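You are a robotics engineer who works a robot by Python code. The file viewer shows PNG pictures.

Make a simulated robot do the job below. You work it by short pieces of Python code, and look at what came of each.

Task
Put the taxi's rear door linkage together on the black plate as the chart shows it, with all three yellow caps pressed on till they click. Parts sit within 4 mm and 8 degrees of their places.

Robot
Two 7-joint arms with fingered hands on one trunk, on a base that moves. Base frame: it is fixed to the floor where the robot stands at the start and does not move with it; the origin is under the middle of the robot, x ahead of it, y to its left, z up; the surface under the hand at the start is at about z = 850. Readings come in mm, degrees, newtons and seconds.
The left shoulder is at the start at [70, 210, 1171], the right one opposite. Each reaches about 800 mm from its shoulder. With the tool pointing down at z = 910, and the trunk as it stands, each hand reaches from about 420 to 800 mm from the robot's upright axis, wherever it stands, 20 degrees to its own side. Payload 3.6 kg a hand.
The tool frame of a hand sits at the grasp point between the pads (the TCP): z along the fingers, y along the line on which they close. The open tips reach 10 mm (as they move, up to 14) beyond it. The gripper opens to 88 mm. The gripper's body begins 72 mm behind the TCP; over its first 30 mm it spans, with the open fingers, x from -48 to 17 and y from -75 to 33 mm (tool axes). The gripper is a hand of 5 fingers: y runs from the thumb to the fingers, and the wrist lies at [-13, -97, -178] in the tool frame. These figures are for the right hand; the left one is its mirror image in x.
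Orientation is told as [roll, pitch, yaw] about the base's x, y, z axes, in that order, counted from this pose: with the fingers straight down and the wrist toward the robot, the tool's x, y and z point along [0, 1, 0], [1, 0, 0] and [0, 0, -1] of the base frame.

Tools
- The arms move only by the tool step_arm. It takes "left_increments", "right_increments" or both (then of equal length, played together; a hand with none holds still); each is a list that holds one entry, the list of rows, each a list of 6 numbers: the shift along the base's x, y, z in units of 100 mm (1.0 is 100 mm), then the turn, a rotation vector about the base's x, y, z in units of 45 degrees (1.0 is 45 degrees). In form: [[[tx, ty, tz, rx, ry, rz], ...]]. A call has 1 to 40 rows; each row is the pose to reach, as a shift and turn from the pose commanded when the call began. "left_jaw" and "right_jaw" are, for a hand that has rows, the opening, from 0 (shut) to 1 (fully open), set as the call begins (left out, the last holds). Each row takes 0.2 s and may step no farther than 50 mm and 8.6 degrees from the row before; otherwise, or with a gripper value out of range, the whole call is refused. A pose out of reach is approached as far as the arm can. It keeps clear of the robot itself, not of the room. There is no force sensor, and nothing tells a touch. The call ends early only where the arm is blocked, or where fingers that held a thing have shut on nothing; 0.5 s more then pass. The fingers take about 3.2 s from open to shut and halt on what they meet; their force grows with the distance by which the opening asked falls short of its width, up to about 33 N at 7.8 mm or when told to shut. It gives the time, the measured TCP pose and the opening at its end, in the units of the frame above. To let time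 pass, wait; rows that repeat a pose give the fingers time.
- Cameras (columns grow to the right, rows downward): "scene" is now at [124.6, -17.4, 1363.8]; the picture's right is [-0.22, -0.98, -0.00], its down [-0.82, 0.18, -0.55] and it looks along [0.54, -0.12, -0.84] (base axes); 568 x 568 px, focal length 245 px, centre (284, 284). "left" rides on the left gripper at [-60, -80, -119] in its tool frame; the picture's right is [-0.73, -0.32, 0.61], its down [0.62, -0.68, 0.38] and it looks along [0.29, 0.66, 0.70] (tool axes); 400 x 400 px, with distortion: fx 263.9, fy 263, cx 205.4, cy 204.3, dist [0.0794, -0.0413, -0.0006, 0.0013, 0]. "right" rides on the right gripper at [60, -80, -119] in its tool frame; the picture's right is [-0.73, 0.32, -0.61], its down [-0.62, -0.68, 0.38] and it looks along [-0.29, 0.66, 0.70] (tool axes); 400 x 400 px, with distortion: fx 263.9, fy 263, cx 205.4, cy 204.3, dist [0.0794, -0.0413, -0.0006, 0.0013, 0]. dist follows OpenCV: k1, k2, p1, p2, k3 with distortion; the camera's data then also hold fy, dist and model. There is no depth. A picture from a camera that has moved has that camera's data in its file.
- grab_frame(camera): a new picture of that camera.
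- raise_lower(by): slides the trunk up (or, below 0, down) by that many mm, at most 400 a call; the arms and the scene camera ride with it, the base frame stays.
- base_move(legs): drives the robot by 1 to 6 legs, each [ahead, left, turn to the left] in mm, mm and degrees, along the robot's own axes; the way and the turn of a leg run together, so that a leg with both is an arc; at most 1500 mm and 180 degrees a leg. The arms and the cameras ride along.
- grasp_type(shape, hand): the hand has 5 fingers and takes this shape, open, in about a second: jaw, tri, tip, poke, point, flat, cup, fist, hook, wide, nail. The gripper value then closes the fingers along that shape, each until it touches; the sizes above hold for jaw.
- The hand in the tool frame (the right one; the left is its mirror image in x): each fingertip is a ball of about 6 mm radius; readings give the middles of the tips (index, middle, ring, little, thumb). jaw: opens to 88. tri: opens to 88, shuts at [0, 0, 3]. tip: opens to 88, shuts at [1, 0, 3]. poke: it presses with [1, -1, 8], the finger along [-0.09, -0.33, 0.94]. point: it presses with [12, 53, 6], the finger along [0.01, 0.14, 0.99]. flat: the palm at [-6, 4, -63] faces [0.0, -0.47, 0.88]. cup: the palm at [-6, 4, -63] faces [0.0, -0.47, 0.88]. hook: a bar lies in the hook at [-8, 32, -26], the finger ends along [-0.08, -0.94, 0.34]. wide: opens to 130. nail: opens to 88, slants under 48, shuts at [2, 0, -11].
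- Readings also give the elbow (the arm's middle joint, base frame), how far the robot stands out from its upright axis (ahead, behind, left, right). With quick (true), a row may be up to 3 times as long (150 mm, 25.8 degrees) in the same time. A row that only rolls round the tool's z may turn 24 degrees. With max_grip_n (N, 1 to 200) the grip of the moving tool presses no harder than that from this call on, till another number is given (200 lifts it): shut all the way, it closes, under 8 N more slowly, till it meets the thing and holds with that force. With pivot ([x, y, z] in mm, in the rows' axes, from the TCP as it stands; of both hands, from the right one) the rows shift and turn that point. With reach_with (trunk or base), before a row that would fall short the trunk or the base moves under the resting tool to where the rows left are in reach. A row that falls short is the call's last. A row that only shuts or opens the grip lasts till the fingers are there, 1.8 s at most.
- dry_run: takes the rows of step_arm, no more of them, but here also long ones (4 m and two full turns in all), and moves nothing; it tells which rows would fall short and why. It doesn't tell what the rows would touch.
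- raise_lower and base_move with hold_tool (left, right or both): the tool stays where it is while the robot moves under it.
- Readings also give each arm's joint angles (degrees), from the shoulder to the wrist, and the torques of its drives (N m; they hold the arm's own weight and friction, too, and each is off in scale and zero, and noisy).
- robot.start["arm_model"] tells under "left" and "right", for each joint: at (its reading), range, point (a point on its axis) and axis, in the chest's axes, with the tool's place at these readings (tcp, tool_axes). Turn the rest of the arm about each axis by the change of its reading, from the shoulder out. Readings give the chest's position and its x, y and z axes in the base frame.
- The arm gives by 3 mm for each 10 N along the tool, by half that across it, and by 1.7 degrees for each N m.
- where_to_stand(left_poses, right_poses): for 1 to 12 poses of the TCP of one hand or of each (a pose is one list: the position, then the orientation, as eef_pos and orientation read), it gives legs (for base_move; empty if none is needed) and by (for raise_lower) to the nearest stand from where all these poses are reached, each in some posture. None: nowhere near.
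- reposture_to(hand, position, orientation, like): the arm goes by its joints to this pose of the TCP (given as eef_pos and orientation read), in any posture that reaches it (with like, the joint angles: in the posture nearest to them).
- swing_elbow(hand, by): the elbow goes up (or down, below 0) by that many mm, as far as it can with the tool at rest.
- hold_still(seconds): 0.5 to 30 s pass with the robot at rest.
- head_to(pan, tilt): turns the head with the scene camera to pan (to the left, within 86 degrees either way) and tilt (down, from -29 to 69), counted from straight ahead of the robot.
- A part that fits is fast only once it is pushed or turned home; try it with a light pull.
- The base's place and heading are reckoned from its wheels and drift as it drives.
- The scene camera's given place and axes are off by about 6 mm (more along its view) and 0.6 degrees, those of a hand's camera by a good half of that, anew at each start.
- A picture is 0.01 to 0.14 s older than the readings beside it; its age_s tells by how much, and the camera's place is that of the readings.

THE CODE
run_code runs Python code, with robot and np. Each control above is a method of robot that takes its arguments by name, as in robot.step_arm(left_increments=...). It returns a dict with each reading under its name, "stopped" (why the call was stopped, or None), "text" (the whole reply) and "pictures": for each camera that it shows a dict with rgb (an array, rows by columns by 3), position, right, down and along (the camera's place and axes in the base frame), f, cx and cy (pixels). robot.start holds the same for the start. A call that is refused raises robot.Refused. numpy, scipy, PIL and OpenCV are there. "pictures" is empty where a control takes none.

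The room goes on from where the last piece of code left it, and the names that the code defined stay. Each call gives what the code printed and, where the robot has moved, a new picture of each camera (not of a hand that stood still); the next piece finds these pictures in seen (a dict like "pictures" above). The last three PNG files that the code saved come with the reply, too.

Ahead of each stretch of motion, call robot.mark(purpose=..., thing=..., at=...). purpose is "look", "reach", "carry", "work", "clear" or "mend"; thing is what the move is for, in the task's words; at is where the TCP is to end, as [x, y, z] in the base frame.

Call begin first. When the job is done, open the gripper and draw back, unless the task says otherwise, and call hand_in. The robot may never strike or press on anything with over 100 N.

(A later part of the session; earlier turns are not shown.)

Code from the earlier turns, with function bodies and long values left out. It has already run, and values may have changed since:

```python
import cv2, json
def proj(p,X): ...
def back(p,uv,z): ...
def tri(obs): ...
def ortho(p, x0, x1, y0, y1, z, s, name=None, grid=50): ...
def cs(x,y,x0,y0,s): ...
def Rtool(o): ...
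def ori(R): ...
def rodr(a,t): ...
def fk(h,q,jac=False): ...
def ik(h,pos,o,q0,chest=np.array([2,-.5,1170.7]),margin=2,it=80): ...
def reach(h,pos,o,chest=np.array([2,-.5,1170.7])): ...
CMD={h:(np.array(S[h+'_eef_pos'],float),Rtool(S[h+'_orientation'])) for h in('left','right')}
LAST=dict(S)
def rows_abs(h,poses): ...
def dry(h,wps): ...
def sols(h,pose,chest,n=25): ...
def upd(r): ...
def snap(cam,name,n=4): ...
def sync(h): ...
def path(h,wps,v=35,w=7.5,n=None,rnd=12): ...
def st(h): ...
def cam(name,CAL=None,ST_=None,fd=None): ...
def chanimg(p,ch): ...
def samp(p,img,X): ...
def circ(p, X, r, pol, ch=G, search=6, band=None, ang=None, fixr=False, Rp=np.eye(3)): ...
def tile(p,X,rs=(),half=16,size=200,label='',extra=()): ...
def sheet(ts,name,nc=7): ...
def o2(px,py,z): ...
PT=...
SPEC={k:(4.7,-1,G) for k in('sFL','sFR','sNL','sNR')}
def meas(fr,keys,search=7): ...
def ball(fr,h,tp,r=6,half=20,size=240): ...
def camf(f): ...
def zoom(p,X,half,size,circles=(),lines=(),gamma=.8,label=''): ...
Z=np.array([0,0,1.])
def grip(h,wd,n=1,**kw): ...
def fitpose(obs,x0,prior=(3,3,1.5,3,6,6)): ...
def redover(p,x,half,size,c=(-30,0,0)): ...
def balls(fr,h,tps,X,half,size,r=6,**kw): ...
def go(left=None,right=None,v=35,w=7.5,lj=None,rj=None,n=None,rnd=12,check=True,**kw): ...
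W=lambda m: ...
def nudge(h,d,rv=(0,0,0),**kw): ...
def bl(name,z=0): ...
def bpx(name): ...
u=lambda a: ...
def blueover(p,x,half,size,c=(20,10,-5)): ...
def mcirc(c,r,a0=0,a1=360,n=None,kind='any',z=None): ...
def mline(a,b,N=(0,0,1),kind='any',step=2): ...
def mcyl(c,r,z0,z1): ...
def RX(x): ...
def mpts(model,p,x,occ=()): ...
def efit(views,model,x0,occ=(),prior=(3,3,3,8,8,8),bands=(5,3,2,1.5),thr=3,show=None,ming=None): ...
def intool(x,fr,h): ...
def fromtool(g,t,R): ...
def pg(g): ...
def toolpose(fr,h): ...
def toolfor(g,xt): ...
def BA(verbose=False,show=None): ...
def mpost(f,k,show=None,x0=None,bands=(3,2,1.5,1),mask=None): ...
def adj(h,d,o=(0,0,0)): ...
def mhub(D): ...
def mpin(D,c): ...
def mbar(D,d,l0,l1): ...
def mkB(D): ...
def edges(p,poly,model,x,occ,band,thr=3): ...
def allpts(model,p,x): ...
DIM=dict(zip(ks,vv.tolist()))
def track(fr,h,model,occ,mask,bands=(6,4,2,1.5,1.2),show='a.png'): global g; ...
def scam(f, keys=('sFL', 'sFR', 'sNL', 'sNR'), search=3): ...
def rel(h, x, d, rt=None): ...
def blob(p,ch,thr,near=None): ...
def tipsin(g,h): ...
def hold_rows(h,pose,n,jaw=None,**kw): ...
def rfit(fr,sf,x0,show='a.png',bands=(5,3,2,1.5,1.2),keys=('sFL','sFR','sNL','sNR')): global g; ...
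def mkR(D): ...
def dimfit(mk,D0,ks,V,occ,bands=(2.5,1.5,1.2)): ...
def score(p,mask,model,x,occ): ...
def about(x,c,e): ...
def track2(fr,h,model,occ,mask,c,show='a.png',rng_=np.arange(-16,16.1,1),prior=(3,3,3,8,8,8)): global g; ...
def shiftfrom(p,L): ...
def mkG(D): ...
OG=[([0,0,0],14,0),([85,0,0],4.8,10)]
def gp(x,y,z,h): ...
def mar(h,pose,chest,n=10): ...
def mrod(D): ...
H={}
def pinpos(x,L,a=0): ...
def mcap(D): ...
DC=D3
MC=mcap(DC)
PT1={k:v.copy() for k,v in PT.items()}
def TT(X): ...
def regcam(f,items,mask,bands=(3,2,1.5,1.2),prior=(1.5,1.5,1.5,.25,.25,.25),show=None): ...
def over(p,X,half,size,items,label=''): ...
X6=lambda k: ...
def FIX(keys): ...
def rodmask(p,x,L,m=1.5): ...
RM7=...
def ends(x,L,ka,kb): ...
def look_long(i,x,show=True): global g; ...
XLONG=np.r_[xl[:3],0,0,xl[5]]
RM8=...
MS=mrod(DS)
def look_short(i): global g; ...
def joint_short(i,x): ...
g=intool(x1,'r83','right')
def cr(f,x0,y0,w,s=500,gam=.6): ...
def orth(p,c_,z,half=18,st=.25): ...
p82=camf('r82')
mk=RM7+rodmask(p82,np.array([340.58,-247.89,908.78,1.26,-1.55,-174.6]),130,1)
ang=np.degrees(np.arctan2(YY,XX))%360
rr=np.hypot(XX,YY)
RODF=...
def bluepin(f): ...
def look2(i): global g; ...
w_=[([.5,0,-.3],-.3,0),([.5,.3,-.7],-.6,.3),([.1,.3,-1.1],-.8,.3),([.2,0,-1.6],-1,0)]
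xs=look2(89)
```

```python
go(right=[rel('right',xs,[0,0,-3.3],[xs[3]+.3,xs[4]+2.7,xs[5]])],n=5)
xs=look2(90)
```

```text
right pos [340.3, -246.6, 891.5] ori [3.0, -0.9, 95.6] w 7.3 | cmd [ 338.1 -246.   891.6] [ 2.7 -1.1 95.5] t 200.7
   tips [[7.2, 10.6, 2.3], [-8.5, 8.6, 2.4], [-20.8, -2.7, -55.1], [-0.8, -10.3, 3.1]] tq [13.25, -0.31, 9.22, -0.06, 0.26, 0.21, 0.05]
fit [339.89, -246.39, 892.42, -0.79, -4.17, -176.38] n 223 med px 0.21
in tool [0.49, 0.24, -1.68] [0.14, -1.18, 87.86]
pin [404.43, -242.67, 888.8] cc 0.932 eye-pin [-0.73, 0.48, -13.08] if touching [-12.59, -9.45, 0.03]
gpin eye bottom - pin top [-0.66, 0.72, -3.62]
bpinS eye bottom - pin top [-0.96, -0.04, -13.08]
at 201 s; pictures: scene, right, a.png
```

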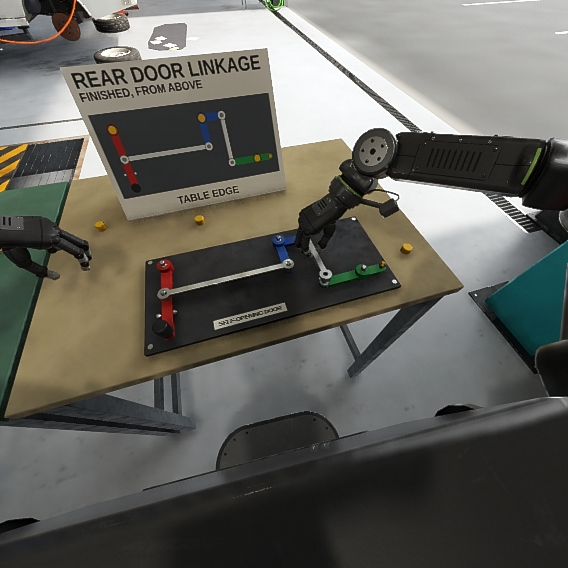

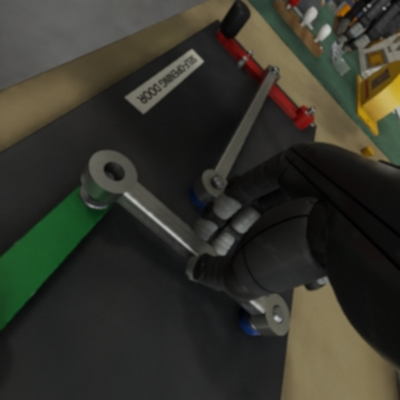

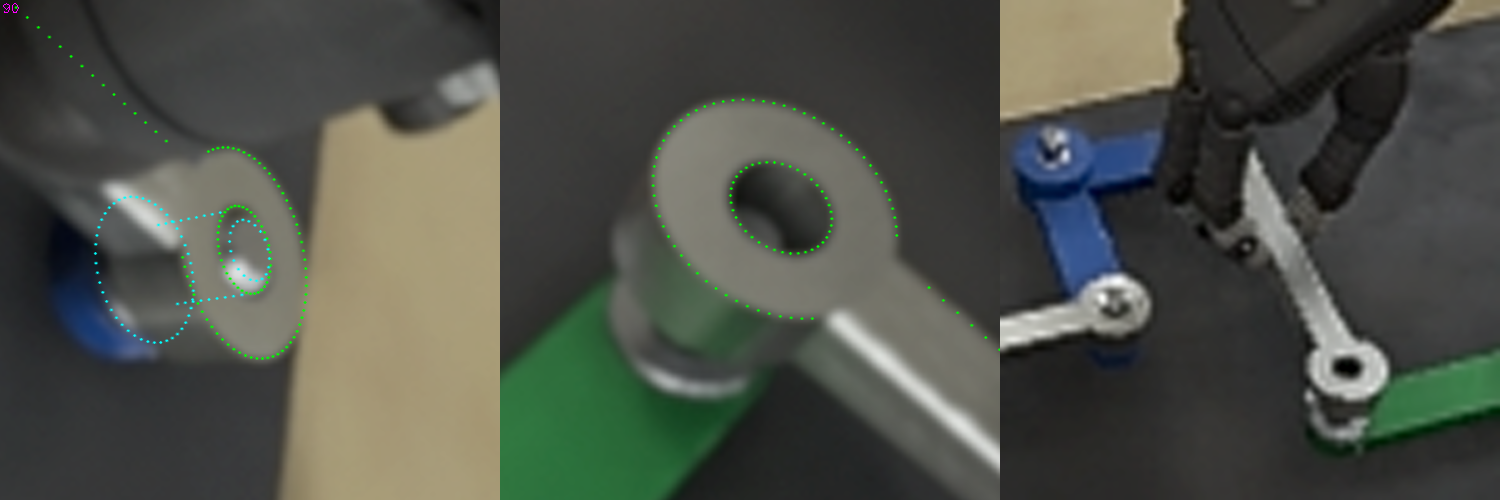

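```python
yg82=efit([(p82,mk)],mpin(DIM,[0,0,0]),np.r_[PT['gpin'][:2],878.8,0,0,0],[([0,0,0],4.8,10)],prior=(1,1,.01,.01,.01,.01),bands=(3,2,1.5,1.2))
I1=orth(p82,yg82[:2],868.5)[0];m1=(rr>7.5)&(rr<17)&(ang>205)&(ang<335)
from scipy.optimize import minimize
def greenpin(f):
    p=cam(f)
    def cost(d_):
        I=orth(p,yg82[:2]+d_,868.5)[0][m1];J=I1[m1];I=I-I.mean(0);J=J-J.mean(0);return -(I*J).sum()/np.sqrt((I*I).sum()*(J*J).sum())
    d0=min([np.array([a,b]) for a in np.arange(-5,3.1,1) for b in np.arange(-4,3.1,1)],key=cost)
    s=minimize(cost,d0,method='Nelder-Mead',options=dict(xatol=.03,fatol=1e-4,initial_simplex=[d0,d0+[.5,0],d0+[0,.5]]));return np.r_[yg82[:2]+s.x,888.8],-s.fun
RODF.update(r87=[336.93,-246.84,899.71,.51,.86,-176.41],r88=[338.31,-247.31,897.72,.25,1.4,-176.25],r89=[337.83,-247.26,894.86,-.89,-3.15,-176.44],r90=xs)
for f in('r84','r85','r86','r87','r88','r89','r90'):
    x_=np.array(RODF[f]);pin,cc=greenpin(f);pb,_=bluepin(f);eb=x_[:3]+RX(x_)@[65,0,-12]
    print(f,'cc %.3f'%cc,'green eye-pin',(eb-pin).round(2).tolist(),'pin span %.2f'%np.linalg.norm(pin-pb),'tool - pins mid',(toolpose(f,'right')[0]-(pin+pb)/2).round(2).tolist())
```

```text
fit [275.15, -251.11, 878.8, -0.0, 0.0, 0.0] n 35 med px 0.29
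r84 cc 0.955 green eye-pin [-0.35, 0.99, 2.66] pin span 129.34 tool - pins mid [0.72, 0.17, 13.0]
r85 cc 0.956 green eye-pin [0.04, -0.0, -3.99] pin span 127.67 tool - pins mid [1.65, 0.69, 7.95]
r86 cc 0.916 green eye-pin [-0.11, -0.96, -8.2] pin span 128.85 tool - pins mid [0.82, -0.94, 6.27]
r87 cc 0.913 green eye-pin [-1.19, -0.85, -2.06] pin span 129.71 tool - pins mid [-0.13, -0.67, 9.21]
r88 cc 0.942 green eye-pin [-0.9, -0.1, -4.66] pin span 129.30 tool - pins mid [0.07, 0.14, 7.18]
r89 cc 0.960 green eye-pin [-0.64, 0.66, -2.35] pin span 129.35 tool - pins mid [0.54, 0.41, 4.25]
r90 cc 0.944 green eye-pin [-0.39, 0.26, -3.62] pin span 129.98 tool - pins mid [0.74, 0.1, 1.92]
at 201 s; pictures: none, as the robot has not moved
```

```python
w_=[([.3,-.3,0],.4,.25),([-.2,-.5,0],.8,.3),([-.3,-.2,-.2],1.2,.1),([.1,-.3,-.5],1.5,.2)]
go(right=[rel('right',xs,d_,[xs[3]+.3*a_,xs[4]+a_,xs[5]+b_]) for d_,a_,b_ in w_],n=7,rnd=0,v=1,w=.5)
xs=look2(91)
```

```text
right pos [341.0, -247.6, 889.9] ori [1.2, -0.5, 95.8] w 6.9 | cmd [ 338.2 -246.3  891.1] [ 1.2 -0.6 95.8] t 202.4
   tips [[7.0, 9.8, 2.8], [-8.0, 9.6, 3.1], [-20.8, -2.7, -55.1], [-1.2, -9.5, 3.1]] tq [13.87, -1.17, 8.39, 0.32, 0.2, 0.03, 0.1]
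fit [338.53, -247.96, 891.72, 0.5, -1.52, -176.13] n 222 med px 0.15
in tool [0.2, 0.27, -1.68] [0.94, -0.24, 88.08]
pin [403.01, -243.7, 888.8] cc 0.981 eye-pin [0.03, -0.0, -10.8] if touching [-10.41, -8.43, 0.0]
gpin eye bottom - pin top [-1.58, -1.36, -7.35]
bpinS eye bottom - pin top [-1.62, -1.55, -10.8]
at 202 s; pictures: scene, a.png
```

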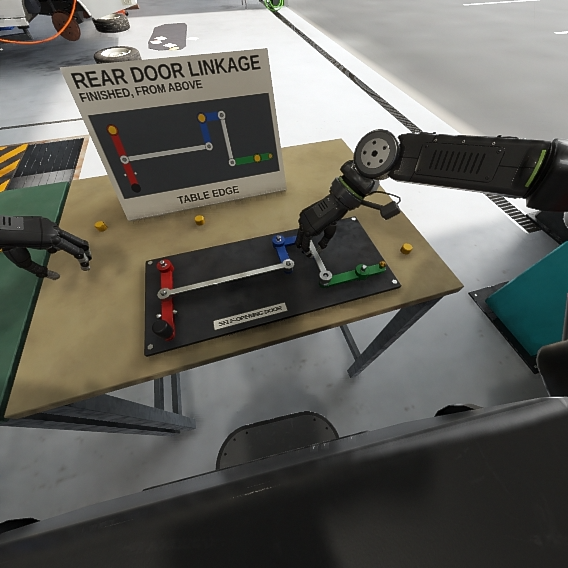

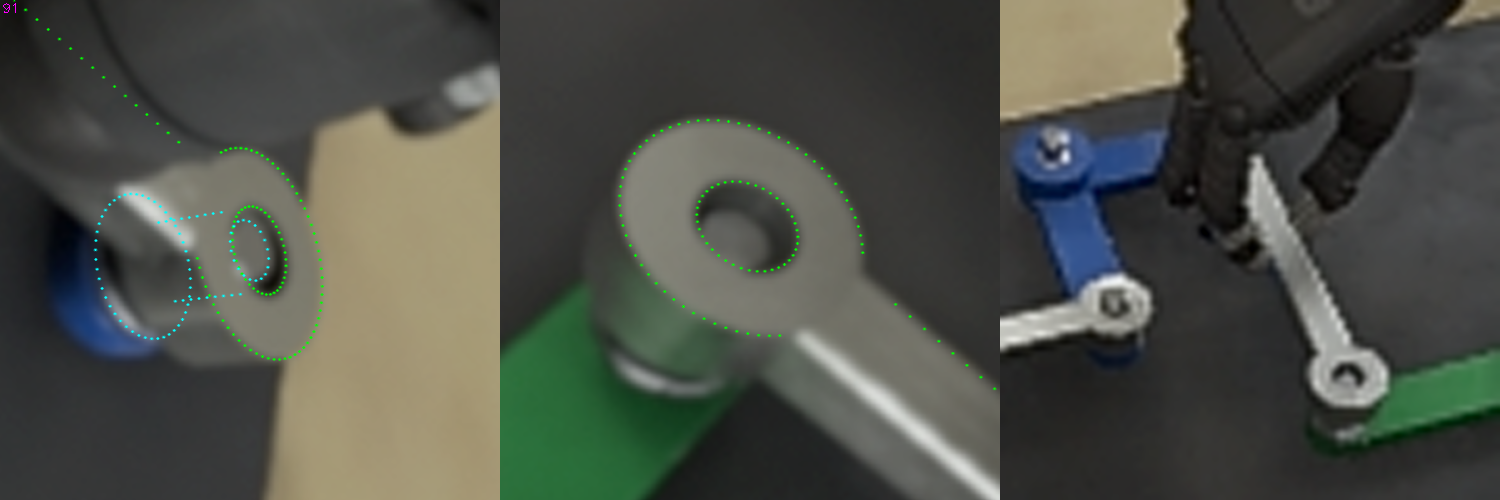

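```python
go(right=[rel('right',xs,[0,0,-9.6],[xs[3],xs[4]+.8,xs[5]])],v=3)
xs=look2(92)
```

```text
right pos [341.5, -247.3, 880.9] ori [0.6, -0.7, 95.7] w 6.9 | cmd [ 338.2 -246.3  881.5] [ 0.4 -0.6 95.8] t 203.7
   tips [[7.0, 9.8, 2.8], [-8.0, 9.6, 3.1], [-20.8, -2.7, -55.1], [-1.2, -9.5, 3.1]] tq [12.37, -0.15, 8.36, 0.45, 0.13, 0.17, 0.05]
fit [338.51, -246.85, 883.56, -0.08, 0.1, -176.35] n 218 med px 0.19
in tool [0.4, 0.38, -1.54] [0.58, 0.8, 87.75]
pin [401.05, -245.12, 888.8] cc 0.802 eye-pin [2.35, 2.42, -17.12] if touching [-14.7, -11.3, 0.0]
gpin eye bottom - pin top [-1.31, 0.13, -17.36]
bpinS eye bottom - pin top [-1.27, -0.55, -17.12]
at 204 s; pictures: scene, right, a.png
```

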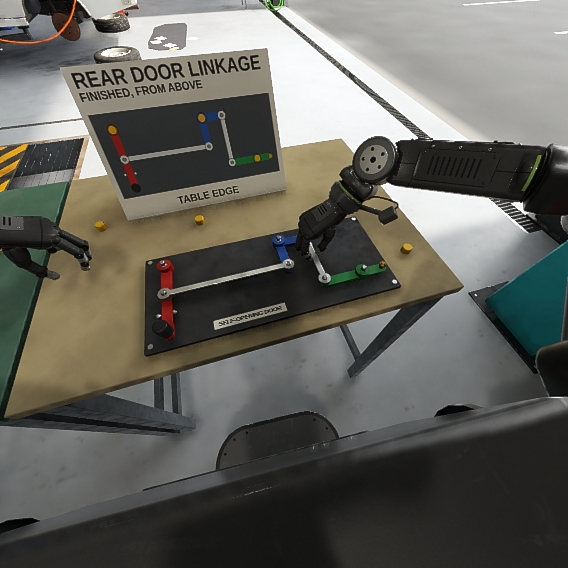

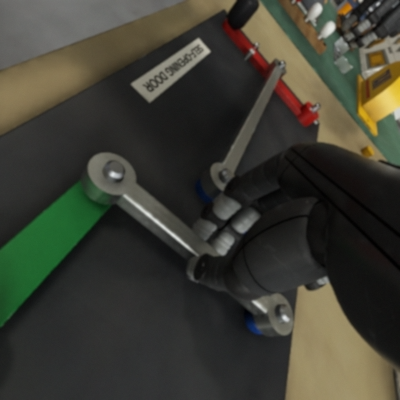

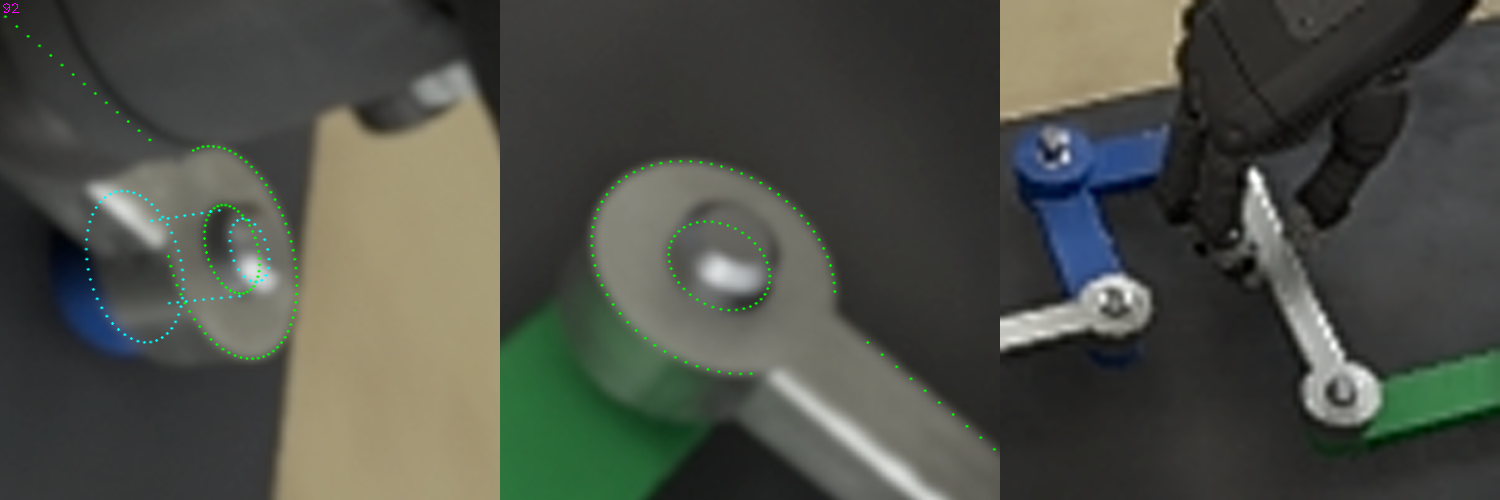

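```python
robot.mark(purpose="clear",thing="short rod",at=[338,-246,915])
grip('right',33)
robot.mark(purpose="reach",thing="yellow cap (right)",at=[PT['capR'][0],PT['capR'][1],863.5])
pa,Ra=CMD['right'];oc=(0,0,75)
go(right=[(pa+[0,0,36],Ra),(np.r_[PT['capR'][:2]+[-1.5,4],915],oc),(np.r_[PT['capR'][:2]+[-1.5,0],876],oc)],v=30,rnd=12)
snap('right','r93');snap('scene','s93')
xc=efit([(cam('r93'),RM8)],MC,X6('capR'),(),prior=(3,3,.3,.01,.01,.01),bands=(8,5,3,2,1.5),show='a.png')
g=intool(xc,'r93','right');pg(g);tipsin(g,'right')
```

```text
right pos [340.2, -247.0, 880.2] ori [0.6, -0.7, 95.8] w 33.9 | cmd [ 338.2 -246.3  881.5] [ 0.4 -0.6 95.8] t 205.5
[[7.6, 22.6, 3.2], [-8.2, 21.8, 4.4], [-20.4, -6.0, -46.8], [-30.2, -6.2, -53.0], [-0.7, -23.5, 1.1]] [13.1, -0.55, 8.46, 0.25, 0.23, 0.14, 0.08]
right pos [328.2, -466.8, 875.0] ori [0.1, 0.1, 75.2] w 33.9 | cmd [ 325.3 -467.6  876. ] [ 0.  0. 75.] t 209.0
   tips [[7.6, 22.6, 3.2], [-8.2, 21.8, 4.4], [-21.2, -5.5, -47.9], [-0.7, -23.5, 1.1]] tq [9.65, -2.31, 8.87, 0.44, 0.22, -0.02, 0.1]
fit [325.93, -469.48, 866.84, 0.0, 0.0, -0.0] n 62 med px 0.30
in tool [0.23, -1.22, 8.17] [0.02, -0.14, -75.16]
tips in part [[-1.0, 24.9, 5.0], [14.1, 20.1, 3.7], [-4.8, -21.8, 7.1]]
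at 209 s; pictures: scene, right, a.png
```

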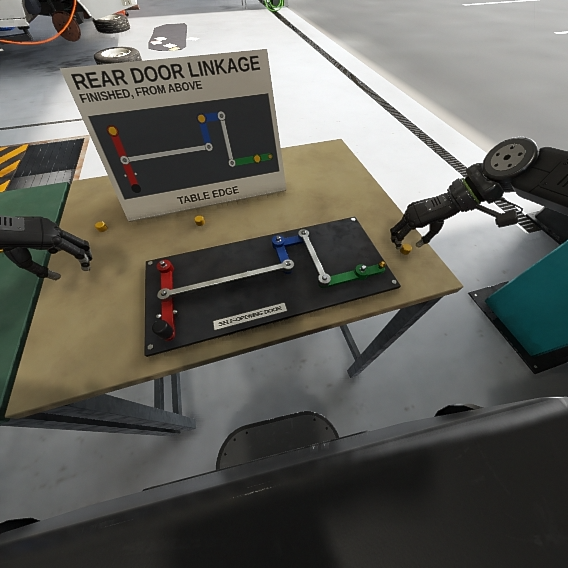

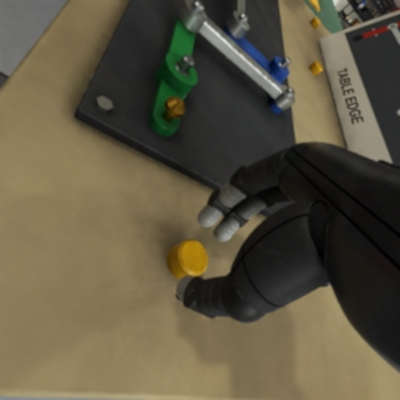

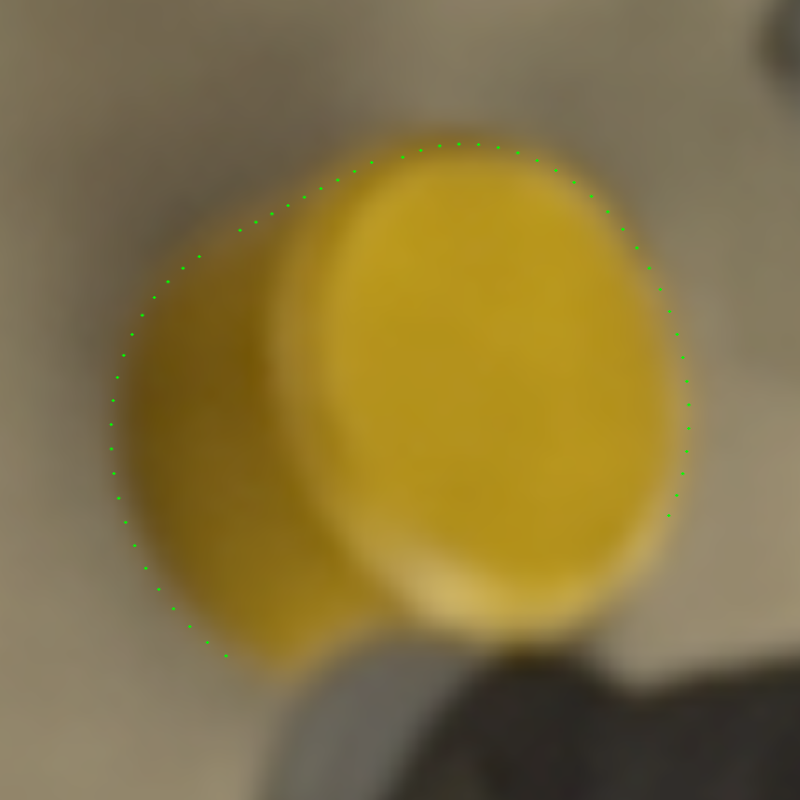

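```python
DC=dimfit(mcap,DC,['r','h'],[('r93',RM8,np.r_[xc[:3],0]),('l70',None,np.r_[PT1['capL'],0]),('r79',None,np.r_[PT['capM'],0])],());MC=mcap(DC)
xc=efit([(cam('r93'),RM8)],MC,np.r_[xc[:2],867.2,0,0,0],(),prior=(3,3,.3,.01,.01,.01),bands=(3,2,1.5));g=intool(xc,'r93','right');pg(g)
dv=CMD['right'][1]@(g[0]-[-.3,.4,-3.5]);print(dv)
assert np.linalg.norm(dv[:2])<3 and -13<dv[2]<-10
go(right=[(CMD['right'][0]+dv,(0,-1.5,75))],v=6)
grip('right',0,max_grip_n=7)
snap('right','r94')
RM9=[np.array([(196,228),(205,190),(280,140),(400,140),(400,385),(322,290),(250,315),(176,295),(176,268),(200,260),(228,266),(236,250),(218,248),(212,236)])]
xc=efit([(cam('r94'),RM9)],MC,xc,(),prior=(3,3,1,3,3,.01),bands=(5,3,2,1.5));g=intool(xc,'r94','right');pg(g);tipsin(g,'right')
sheet([over(cam('r94'),xc[:3],45,700,[(MC,xc,())])],'a.png',1)
```

```text
{'r': 10.71, 'h': 15.58} 0.12545266713893777
[[ 325.8 -469.5  866.8   36.7]
 [ 553.9  232.5  867.4   -4.9]
 [ 525.4   -6.3  866.8  -38.2]]
fit [325.81, -469.57, 866.85, 0.0, 0.0, -0.0] n 62 med px 0.26
in tool [0.33, -1.34, 8.16] [0.02, -0.14, -75.16]
[ -1.1  -1.5 -11.7]
right pos [326.2, -469.7, 864.0] ori [0.3, -1.3, 75.1] w 33.9 | cmd [ 324.3 -469.1  864.3] [ 0.  -1.5 75. ] t 210.1
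   tips [[7.6, 22.6, 3.2], [-8.2, 21.8, 4.4], [-21.2, -5.5, -47.9], [-0.7, -23.5, 1.1]] tq [8.49, -0.34, 8.3, 0.34, 0.22, 0.09, 0.09]
right pos [325.9, -469.7, 864.2] ori [0.2, -1.3, 75.1] w 15.6 | cmd [ 324.3 -469.1  864.3] [ 0.  -1.5 75. ] t 211.9
[[7.8, 11.4, 4.5], [-7.0, 12.6, 4.1], [-21.3, -5.9, -50.9], [-30.0, -6.2, -55.7], [1.1, -17.7, 2.8]] [8.94, -1.2, 8.16, 0.22, 0.25, -0.01, 0.08]
fit [325.65, -469.72, 866.74, 0.91, -0.75, -0.0] n 56 med px 0.12
in tool [-0.28, -0.67, -0.99] [-0.33, -0.62, -75.24]
tips in part [[-4.8, 13.8, -5.4], [9.8, 11.1, -5.1], [-5.7, -16.1, -3.8]]
at 212 s; pictures: scene, right, a.png
```

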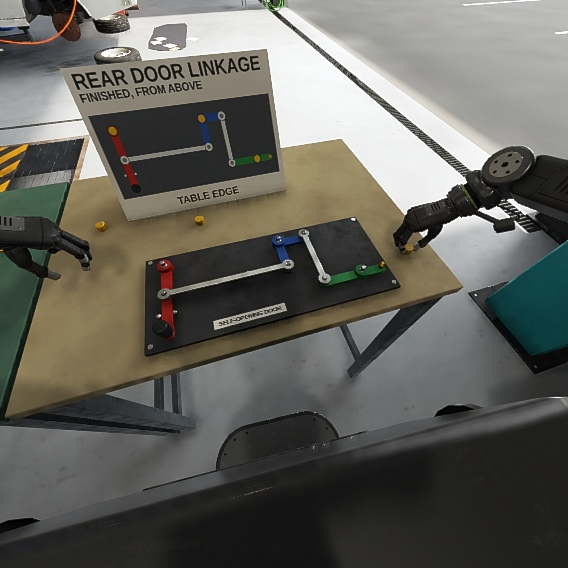

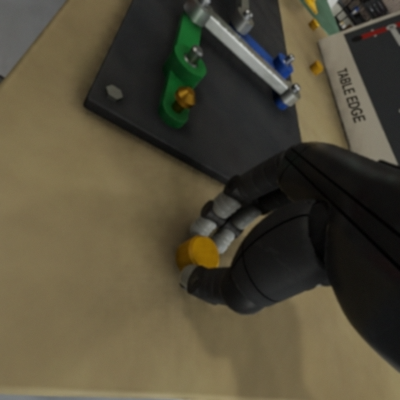

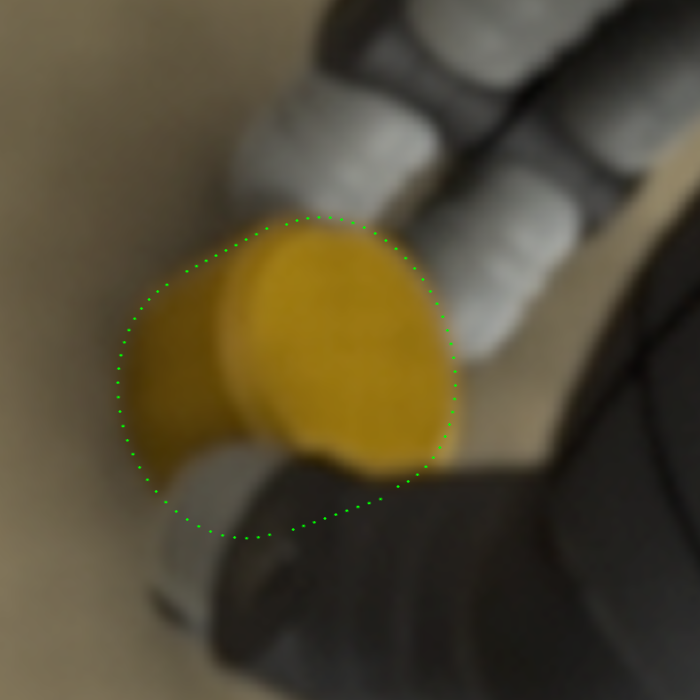

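```python
robot.mark(purpose="carry",thing="yellow cap (right)",at=[PT['gpost'][0],PT['gpost'][1],895])
nudge('right',[0,0,14],v=7)
def trackcap(f,h,mask):
    global g
    snap(h,f);x=efit([(cam(f),mask)],MC,fromtool(g,*toolpose(f,h)),(),prior=(1,1,1,5,5,.01),bands=(4,3,2,1.5));g=intool(x,f,h);pg(g);tipsin(g,h);return x
g0=g;xc=trackcap('r95','right',RM9)
if np.linalg.norm(g[0]-g0[0])<2 and np.abs(xc[3:5]).max()<5:
    pa,Ra=CMD['right']
    go(right=[(pa+[0,0,34],Ra),rel('right',xc,np.r_[PT['gpost'][:2],914]-xc[:3]),rel('right',xc,np.r_[PT['gpost'][:2],910]-xc[:3])],v=18,rnd=8)
    xc=trackcap('r96','right',RM9);snap('scene','s96')
    sheet([over(cam('r96'),xc[:3]-15*Z,55,700,[(MC,xc,())]+FIX('g')),over(scam('s96',('sFL','sNL','sFR')),xc[:3]-15*Z,25,700,[(MC,xc,())]+FIX('g'))],'a.png',2)
```

```text
right pos [325.8, -469.9, 876.8] ori [0.2, -1.3, 75.1] w 16.0 | cmd [ 324.3 -469.1  878.3] [ 0.  -1.5 75. ] t 213.2
   tips [[7.7, 11.8, 3.4], [-7.8, 10.9, 3.5], [-20.7, -4.2, -55.3], [1.1, -17.7, 2.8]] tq [9.33, -0.81, 8.39, 0.31, 0.28, 0.02, 0.08]
fit [326.75, -471.86, 879.27, 1.52, 1.2, -0.06] n 55 med px 0.11
in tool [-0.67, -1.08, -1.22] [0.31, 1.36, -75.28]
tips in part [[-4.7, 14.6, -4.8], [10.0, 9.8, -4.5], [-5.8, -15.6, -4.1]]
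right pos [280.5, -334.4, 907.1] ori [0.1, -1.6, 75.3] w 15.2 | cmd [ 277.8 -333.2  909.1] [ 0.  -1.5 75. ] t 216.3
   tips [[7.2, 12.3, 2.4], [-7.8, 10.9, 3.5], [-20.6, -3.3, -54.9], [1.0, -16.0, 2.5]] tq [7.6, -1.72, 7.74, 0.44, 0.19, 0.32, 0.06]
fit [279.03, -335.92, 909.84, 4.34, 2.21, -0.04] n 56 med px 0.13
in tool [-0.15, -1.36, -1.78] [2.79, 2.4, -75.31]
tips in part [[-3.5, 14.9, -5.1], [10.7, 9.7, -5.3], [-4.6, -14.1, -3.8]]
s96 reg [0.05, 0.0, -0.04, 0.01, -0.01, -0.02]
at 216 s; pictures: scene, right, a.png
```

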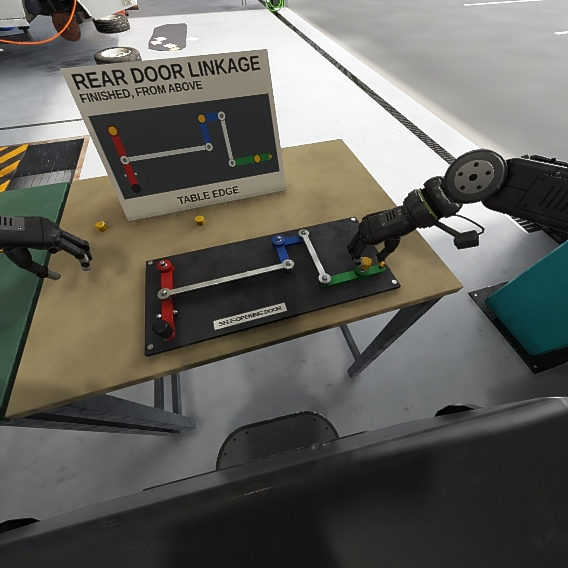

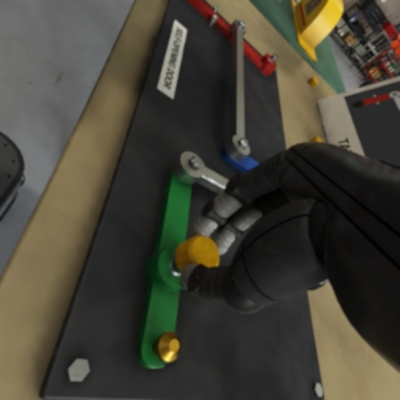

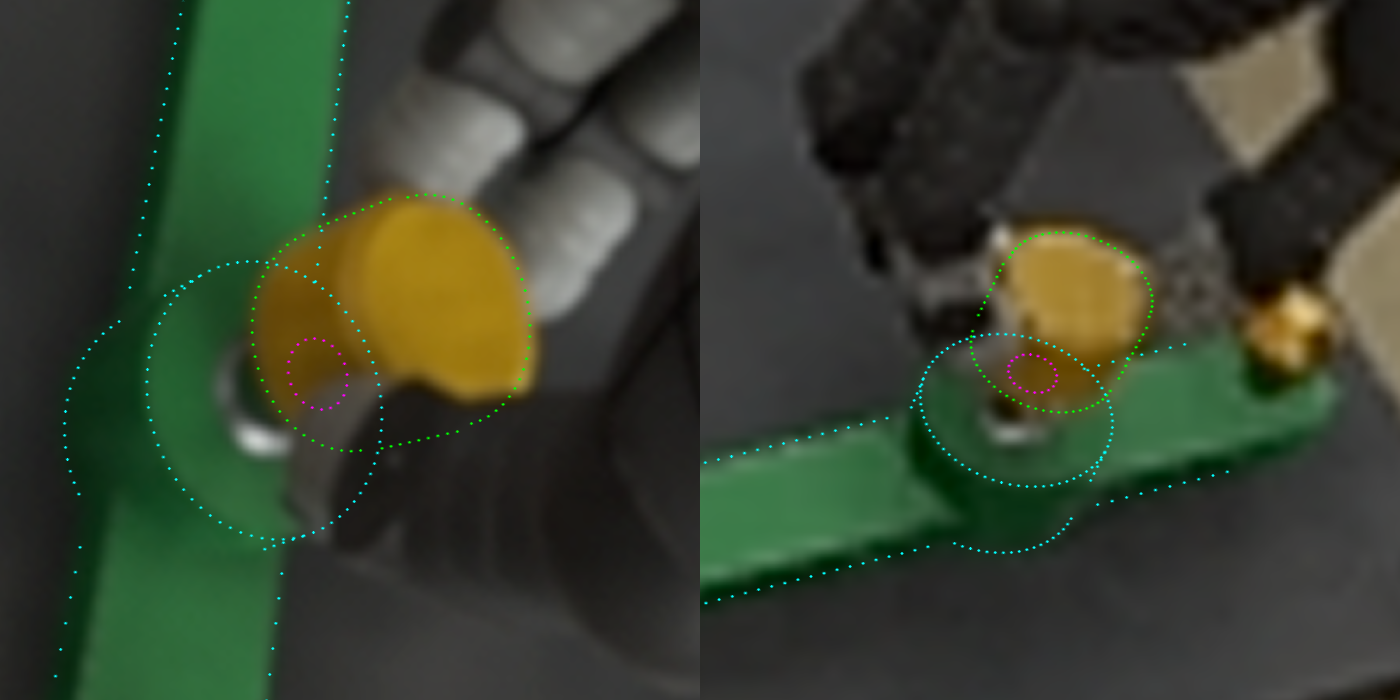

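```python
def mcap2(r=11,h=16): return [mcirc([0,0,-.3],r-.3,n=60,kind='back'),mcyl([0,0,0],r,-14,-2),mcirc([0,0,-h+.25],r-.25,n=60,kind='front'),mcirc([0,0,-.6],r-.4,n=40,kind='front')]
MC2=mcap2()
def capmask(p,x,m=1.5):
    th=np.radians(np.arange(0,360,15));P_=np.vstack([np.c_[(11+m)*np.cos(th),(11+m)*np.sin(th),z+0*th] for z in(m,-16-m)]);return [cv2.convexHull(np.float32(proj(p,x[:3]+P_@RX(x).T)))[:,0]]
def tipmask(p,f,h,r=7.5):
    t,R_=toolpose(f,h);o=[];tp=np.array(LAST[h+'_fingertips'])
    for i,s in((0,1),(1,1),(4,-1)):
        cs_=[t+R_@(tp[i]+k*np.array([0,s*.75,-.66])) for k in(0,12,24)]
        if np.linalg.norm(cs_[0]-p['position'])>np.linalg.norm(t+R_@[0,0,3]-p['position'])+4: continue
        th=np.radians(np.arange(0,360,20));P_=np.vstack([c_+r*(np.outer(np.cos(th),p['right'])+np.outer(np.sin(th),p['down'])) for c_ in cs_]);o.append(cv2.convexHull(np.float32(proj(p,P_)))[:,0])
    return o
HUB=[mcirc([0,0,0],DIM['hr'],n=72),mcyl([0,0,0],DIM['hr'],-8,-1),mcirc([0,0,0],6.1,n=30,kind='front')]
def lookcap(i,h,k,mask,x,keys=('sFL','sNL','sFR'),new=True):
    global g
    f=h[0]+str(i);s='s%d'%i
    if new: snap(h,f);snap('scene',s);x=fromtool(g,*toolpose(f,h))
    x=efit([(cam(f),mask)],MC2,x,(),prior=(1,1,1,4,4,.01),bands=(4,3,2,1.5));g=intool(x,f,h);pg(g);tipsin(g,h)
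    occ=[([0,0,0],14,0)];items=[(HUB,H[k],occ)]*2+[FIX(k[0])[0]]+[([mcirc([0,0,0],SPEC[q][0],n=24)],X6(q),()) for q in('sFL','sFR','sNL','sNR') if (PT[q]-cam(f)['position'])@cam(f)['along']>60]
    ph=regcam(f,items,mask+capmask(cam(f),x)+rodmask(cam(f),XLONG,250)+rodmask(cam(f),XSHORT,130),bands=(5,3,2,1.5,1.2));ps=scam(s,keys);sm=tipmask(ps,f,h)
    x=efit([(ph,mask),(ps,sm)],MC2,x,(),prior=(2,2,2,3,3,.01),bands=(3,2,1.5,1.2))
    print('cap bottom - post top',(x[:3]+RX(x)@[0,0,-16]-PT[k]).round(2).tolist(),'top',(x[:3]-PT[k]).round(2).tolist())
    it=[(MC2,x,()),(HUB,H[k],occ)];sheet([over(ph,x[:3]-15*Z,55,600,it),over(ps,x[:3]-15*Z,22,600,it),zoom(ph,x[:3]-15*Z,55,600)],'a.png',3);return x
XSHORT=np.r_[339.7,-246.7,882.4,0,0,183.8]
xc=lookcap(96,'right','gpost',RM9,np.r_[xc[:3],1,1,0],new=False)
```

```text
fit [279.34, -335.34, 908.59, 3.7, -1.26, -0.0] n 68 med px 0.27
in tool [-0.31, -0.76, -0.5] [2.16, -1.06, -75.18]
tips in part [[-4.0, 14.4, -3.4], [10.1, 9.2, -4.5], [-5.2, -14.5, -2.4]]
r96 reg [1.06, 0.88, -0.48, 0.3, 0.23, 0.07] n 275 med 0.17
s96 reg [0.05, 0.0, -0.04, 0.01, -0.01, -0.02]
fit [280.05, -335.51, 907.91, 3.45, -1.12, -0.0] n 132 med px 0.22
cap bottom - post top [0.05, 1.39, 4.38] top [-0.26, 0.42, 20.35]
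at 216 s; pictures: a.png
```

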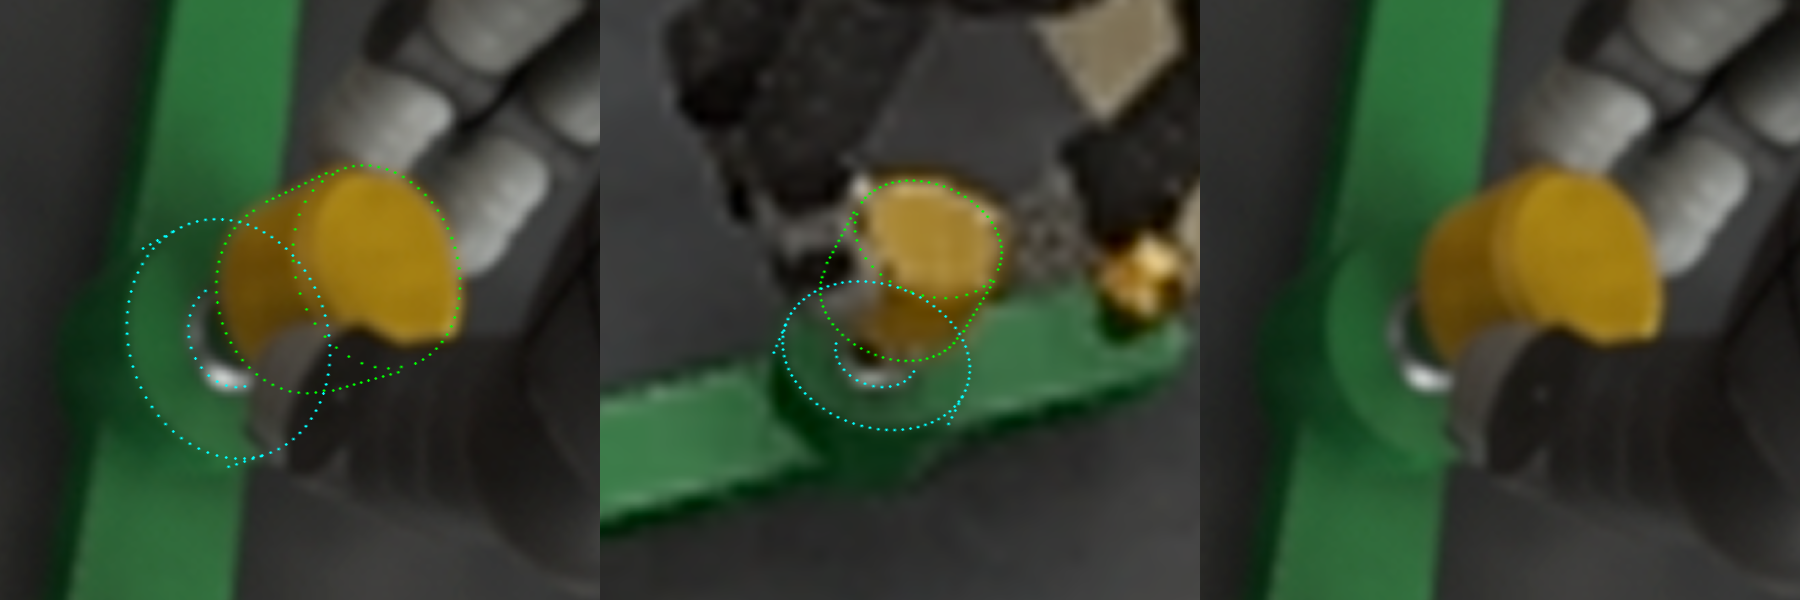

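```python
xb=efit([(cam('r94'),RM9)],MC2,np.array([325.65,-469.72,866.74,0,0,0]),(),prior=(1,1,1,4,4,.01),bands=(4,3,2,1.5))
rt=[xc[3]-2.4,xc[4],0]
go(right=[rel('right',xc,[0.1,-.2,-3],rt),rel('right',xc,[0.1,-.2,-8.4],rt)],v=2,w=1.3,rnd=0)
xc=lookcap(97,'right','gpost',RM9,xc)
```

```text
fit [326.26, -469.24, 865.29, 1.2, -3.12, 0.0] n 66 med px 0.22
right pos [280.6, -333.8, 900.8] ori [-0.8, 0.9, 75.2] w 16.3 | cmd [ 277.9 -333.4  900.6] [-0.6  0.8 75. ] t 218.2
   tips [[7.2, 12.3, 2.4], [-8.3, 11.7, 3.2], [-20.6, -3.3, -54.9], [-0.1, -15.5, 2.2]] tq [7.36, -3.11, 7.28, 0.36, 0.14, 0.21, 0.08]
fit [280.56, -335.28, 900.95, -0.18, -2.44, 0.04] n 65 med px 0.18
in tool [-1.06, -0.4, -0.28] [0.81, -1.86, -75.19]
tips in part [[-4.8, 14.4, -2.7], [10.0, 9.8, -3.9], [-4.9, -14.4, -2.1]]
r97 reg [0.25, 1.55, -0.49, 0.19, 0.17, -0.01] n 250 med 0.14
s97 reg [0.07, -0.01, -0.04, 0.02, -0.02, -0.02]
fit [280.31, -334.93, 901.1, 0.33, -1.52, 0.04] n 127 med px 0.22
cap bottom - post top [0.42, 1.1, -2.46] top [-0.0, 1.01, 13.54]
at 218 s; pictures: scene, right, a.png
```

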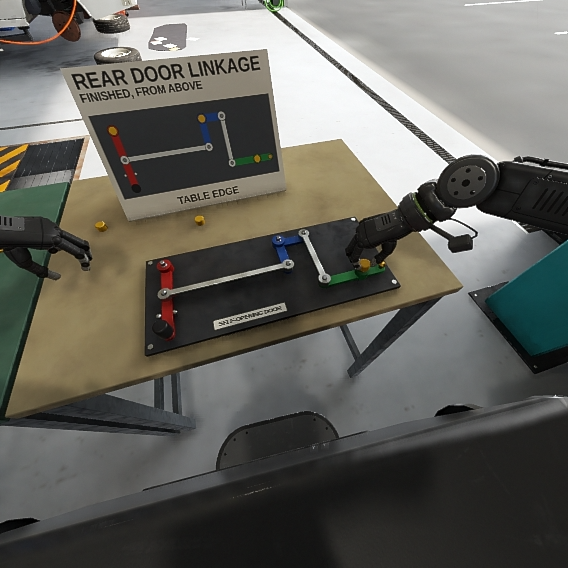

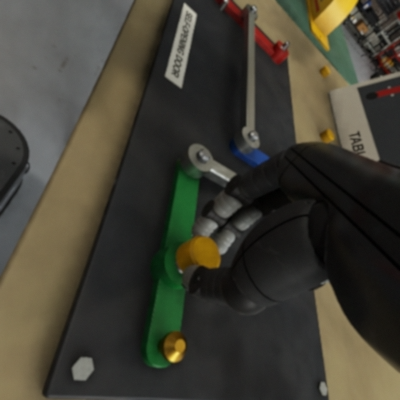

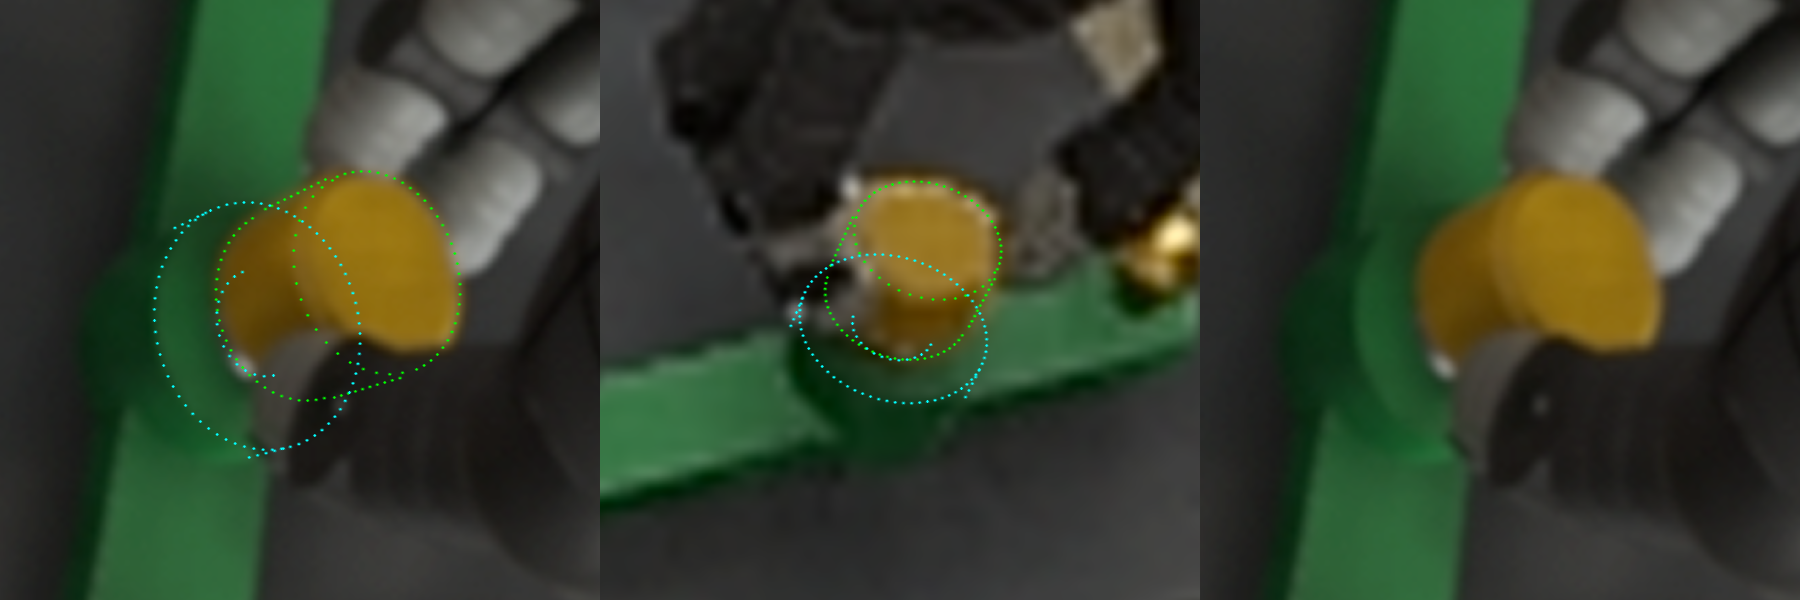

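```python
robot.mark(purpose="work",thing="yellow cap (right)",at=[PT['gpost'][0],PT['gpost'][1],893])
nudge('right',[0,-.4,-5],v=2)
xc=lookcap(98,'right','gpost',RM9,xc)
```

```text
right pos [279.6, -334.5, 895.2] ori [-0.7, 0.8, 75.1] w 16.3 | cmd [ 277.9 -333.8  895.6] [-0.6  0.8 75. ] t 219.4
   tips [[7.2, 12.3, 2.4], [-8.3, 11.7, 3.2], [-20.6, -3.3, -54.9], [-0.1, -15.5, 2.2]] tq [7.55, -2.89, 7.55, 0.54, 0.17, 0.29, 0.11]
fit [279.73, -335.12, 894.25, 1.59, -0.9, 0.1] n 67 med px 0.23
in tool [-1.54, -0.26, 0.37] [2.65, -0.31, -75.16]
tips in part [[-5.2, 14.3, -2.7], [9.6, 9.7, -3.3], [-5.3, -14.4, -1.1]]
r98 reg [-2.01, 0.21, 0.47, 0.07, -0.07, 0.11] n 121 med 0.26
s98 reg [0.09, -0.02, -0.05, 0.03, -0.03, -0.03]
fit [278.74, -335.34, 895.41, 0.92, 4.62, 0.1] n 129 med px 0.41
cap bottom - post top [-2.86, 0.85, -8.1] top [-1.57, 0.6, 7.84]
at 219 s; pictures: scene, right, a.png
```

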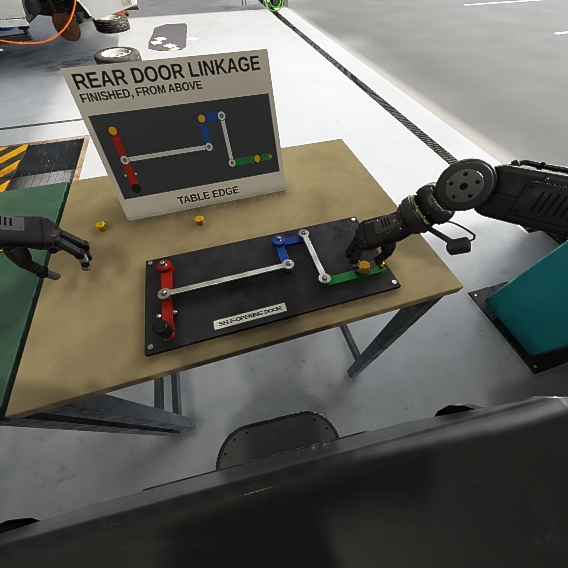

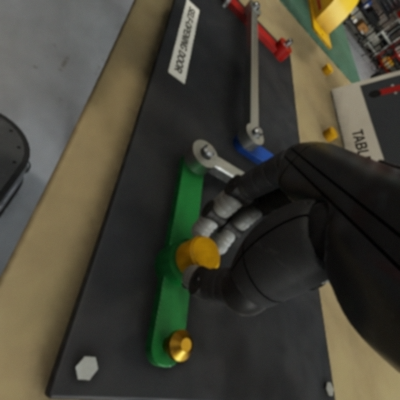

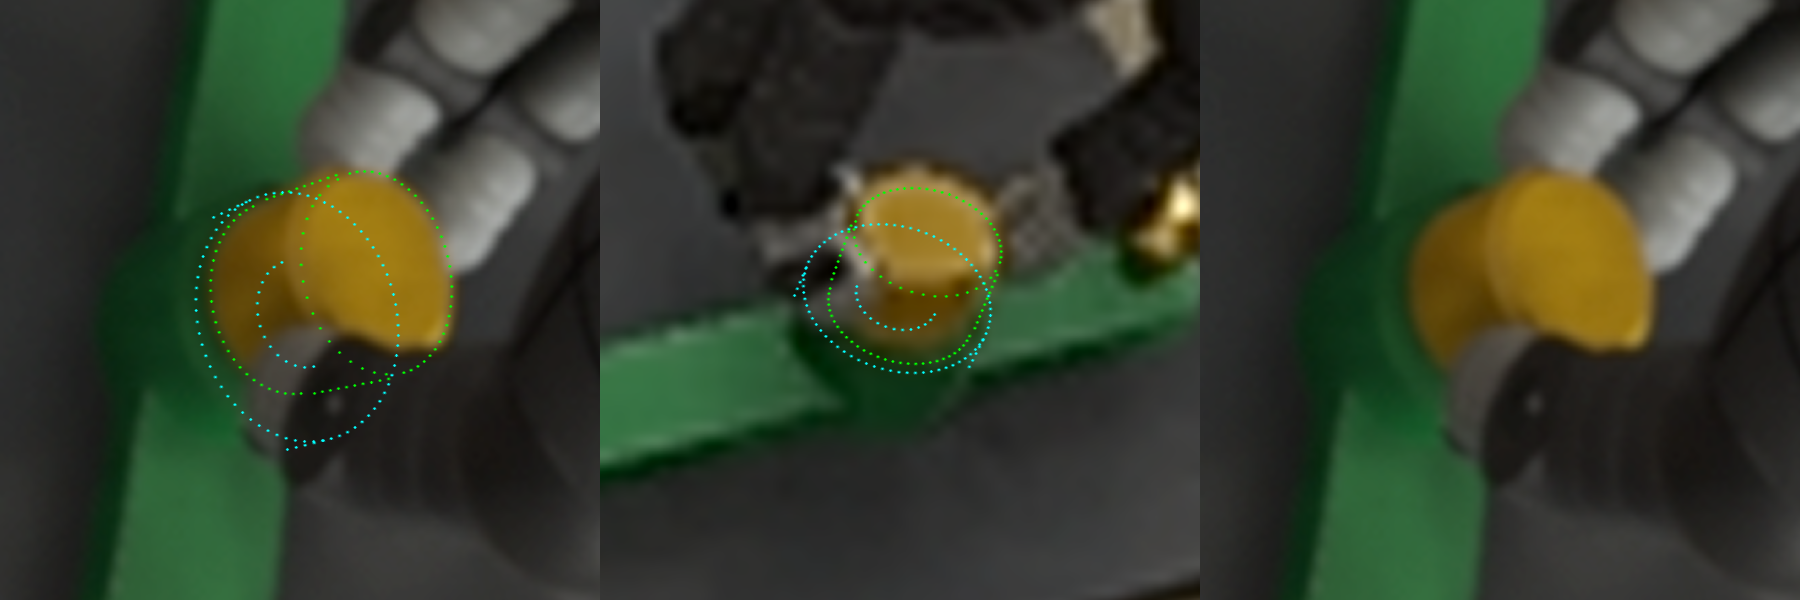

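```python
def capz(p,mask,k,z0=896,model=None):
    model=model or MC
    zs=np.arange(z0-6,z0+8,.5);z=max(zs,key=lambda z:score(p,mask,model,np.r_[PT[k][:2],z,0,0,0],()))
    return efit([(p,mask)],model,np.r_[PT[k][:2],z,0,0,0],(),prior=(.02,.02,3,.01,.01,.01),bands=(2,1.5,1.2))
ts=[]
for i in(97,98):
    f='r%d'%i;ps=camf('s%d'%i);x=capz(ps,tipmask(ps,f,'right'),'gpost',898);ts.append(over(ps,x[:3]-15*Z,22,500,[(MC,x,()),(HUB,H['gpost'],())]))
    items=[(mbar(DIM,[1,0,0],20,65),H['gpost'],OG)]+[([mcirc([0,0,0],SPEC[q][0],n=48)],X6(q),()) for q in('sFR','sNR')]+[([m for m in MS if len(m['P'])!=40],XSHORT,())]
    ph=regcam(f,items,RM9+capmask(cam(f),x),bands=(4,3,2,1.5,1.2));x=capz(ph,RM9,'gpost',898);ts.append(over(ph,x[:3]-15*Z,55,500,[(MC,x,()),(HUB,H['gpost'],())]+items))
sheet(ts,'a.png',4)
```

```text
fit [280.31, -335.93, 901.62, 0.0, -0.0, 0.0] n 59 med px 0.16
r97 reg [0.02, 1.01, -1.08, 0.04, 0.01, -0.01] n 204 med 0.18
fit [280.3, -335.93, 901.84, 0.0, 0.0, 0.0] n 53 med px 0.53
fit [280.31, -335.94, 896.17, -0.0, 0.0, 0.0] n 58 med px 0.10
r98 reg [1.36, 0.36, -0.57, 0.03, -0.01, -0.06] n 196 med 0.21
fit [280.3, -335.93, 895.79, 0.0, 0.0, -0.0] n 54 med px 0.40
at 219 s; pictures: a.png
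```

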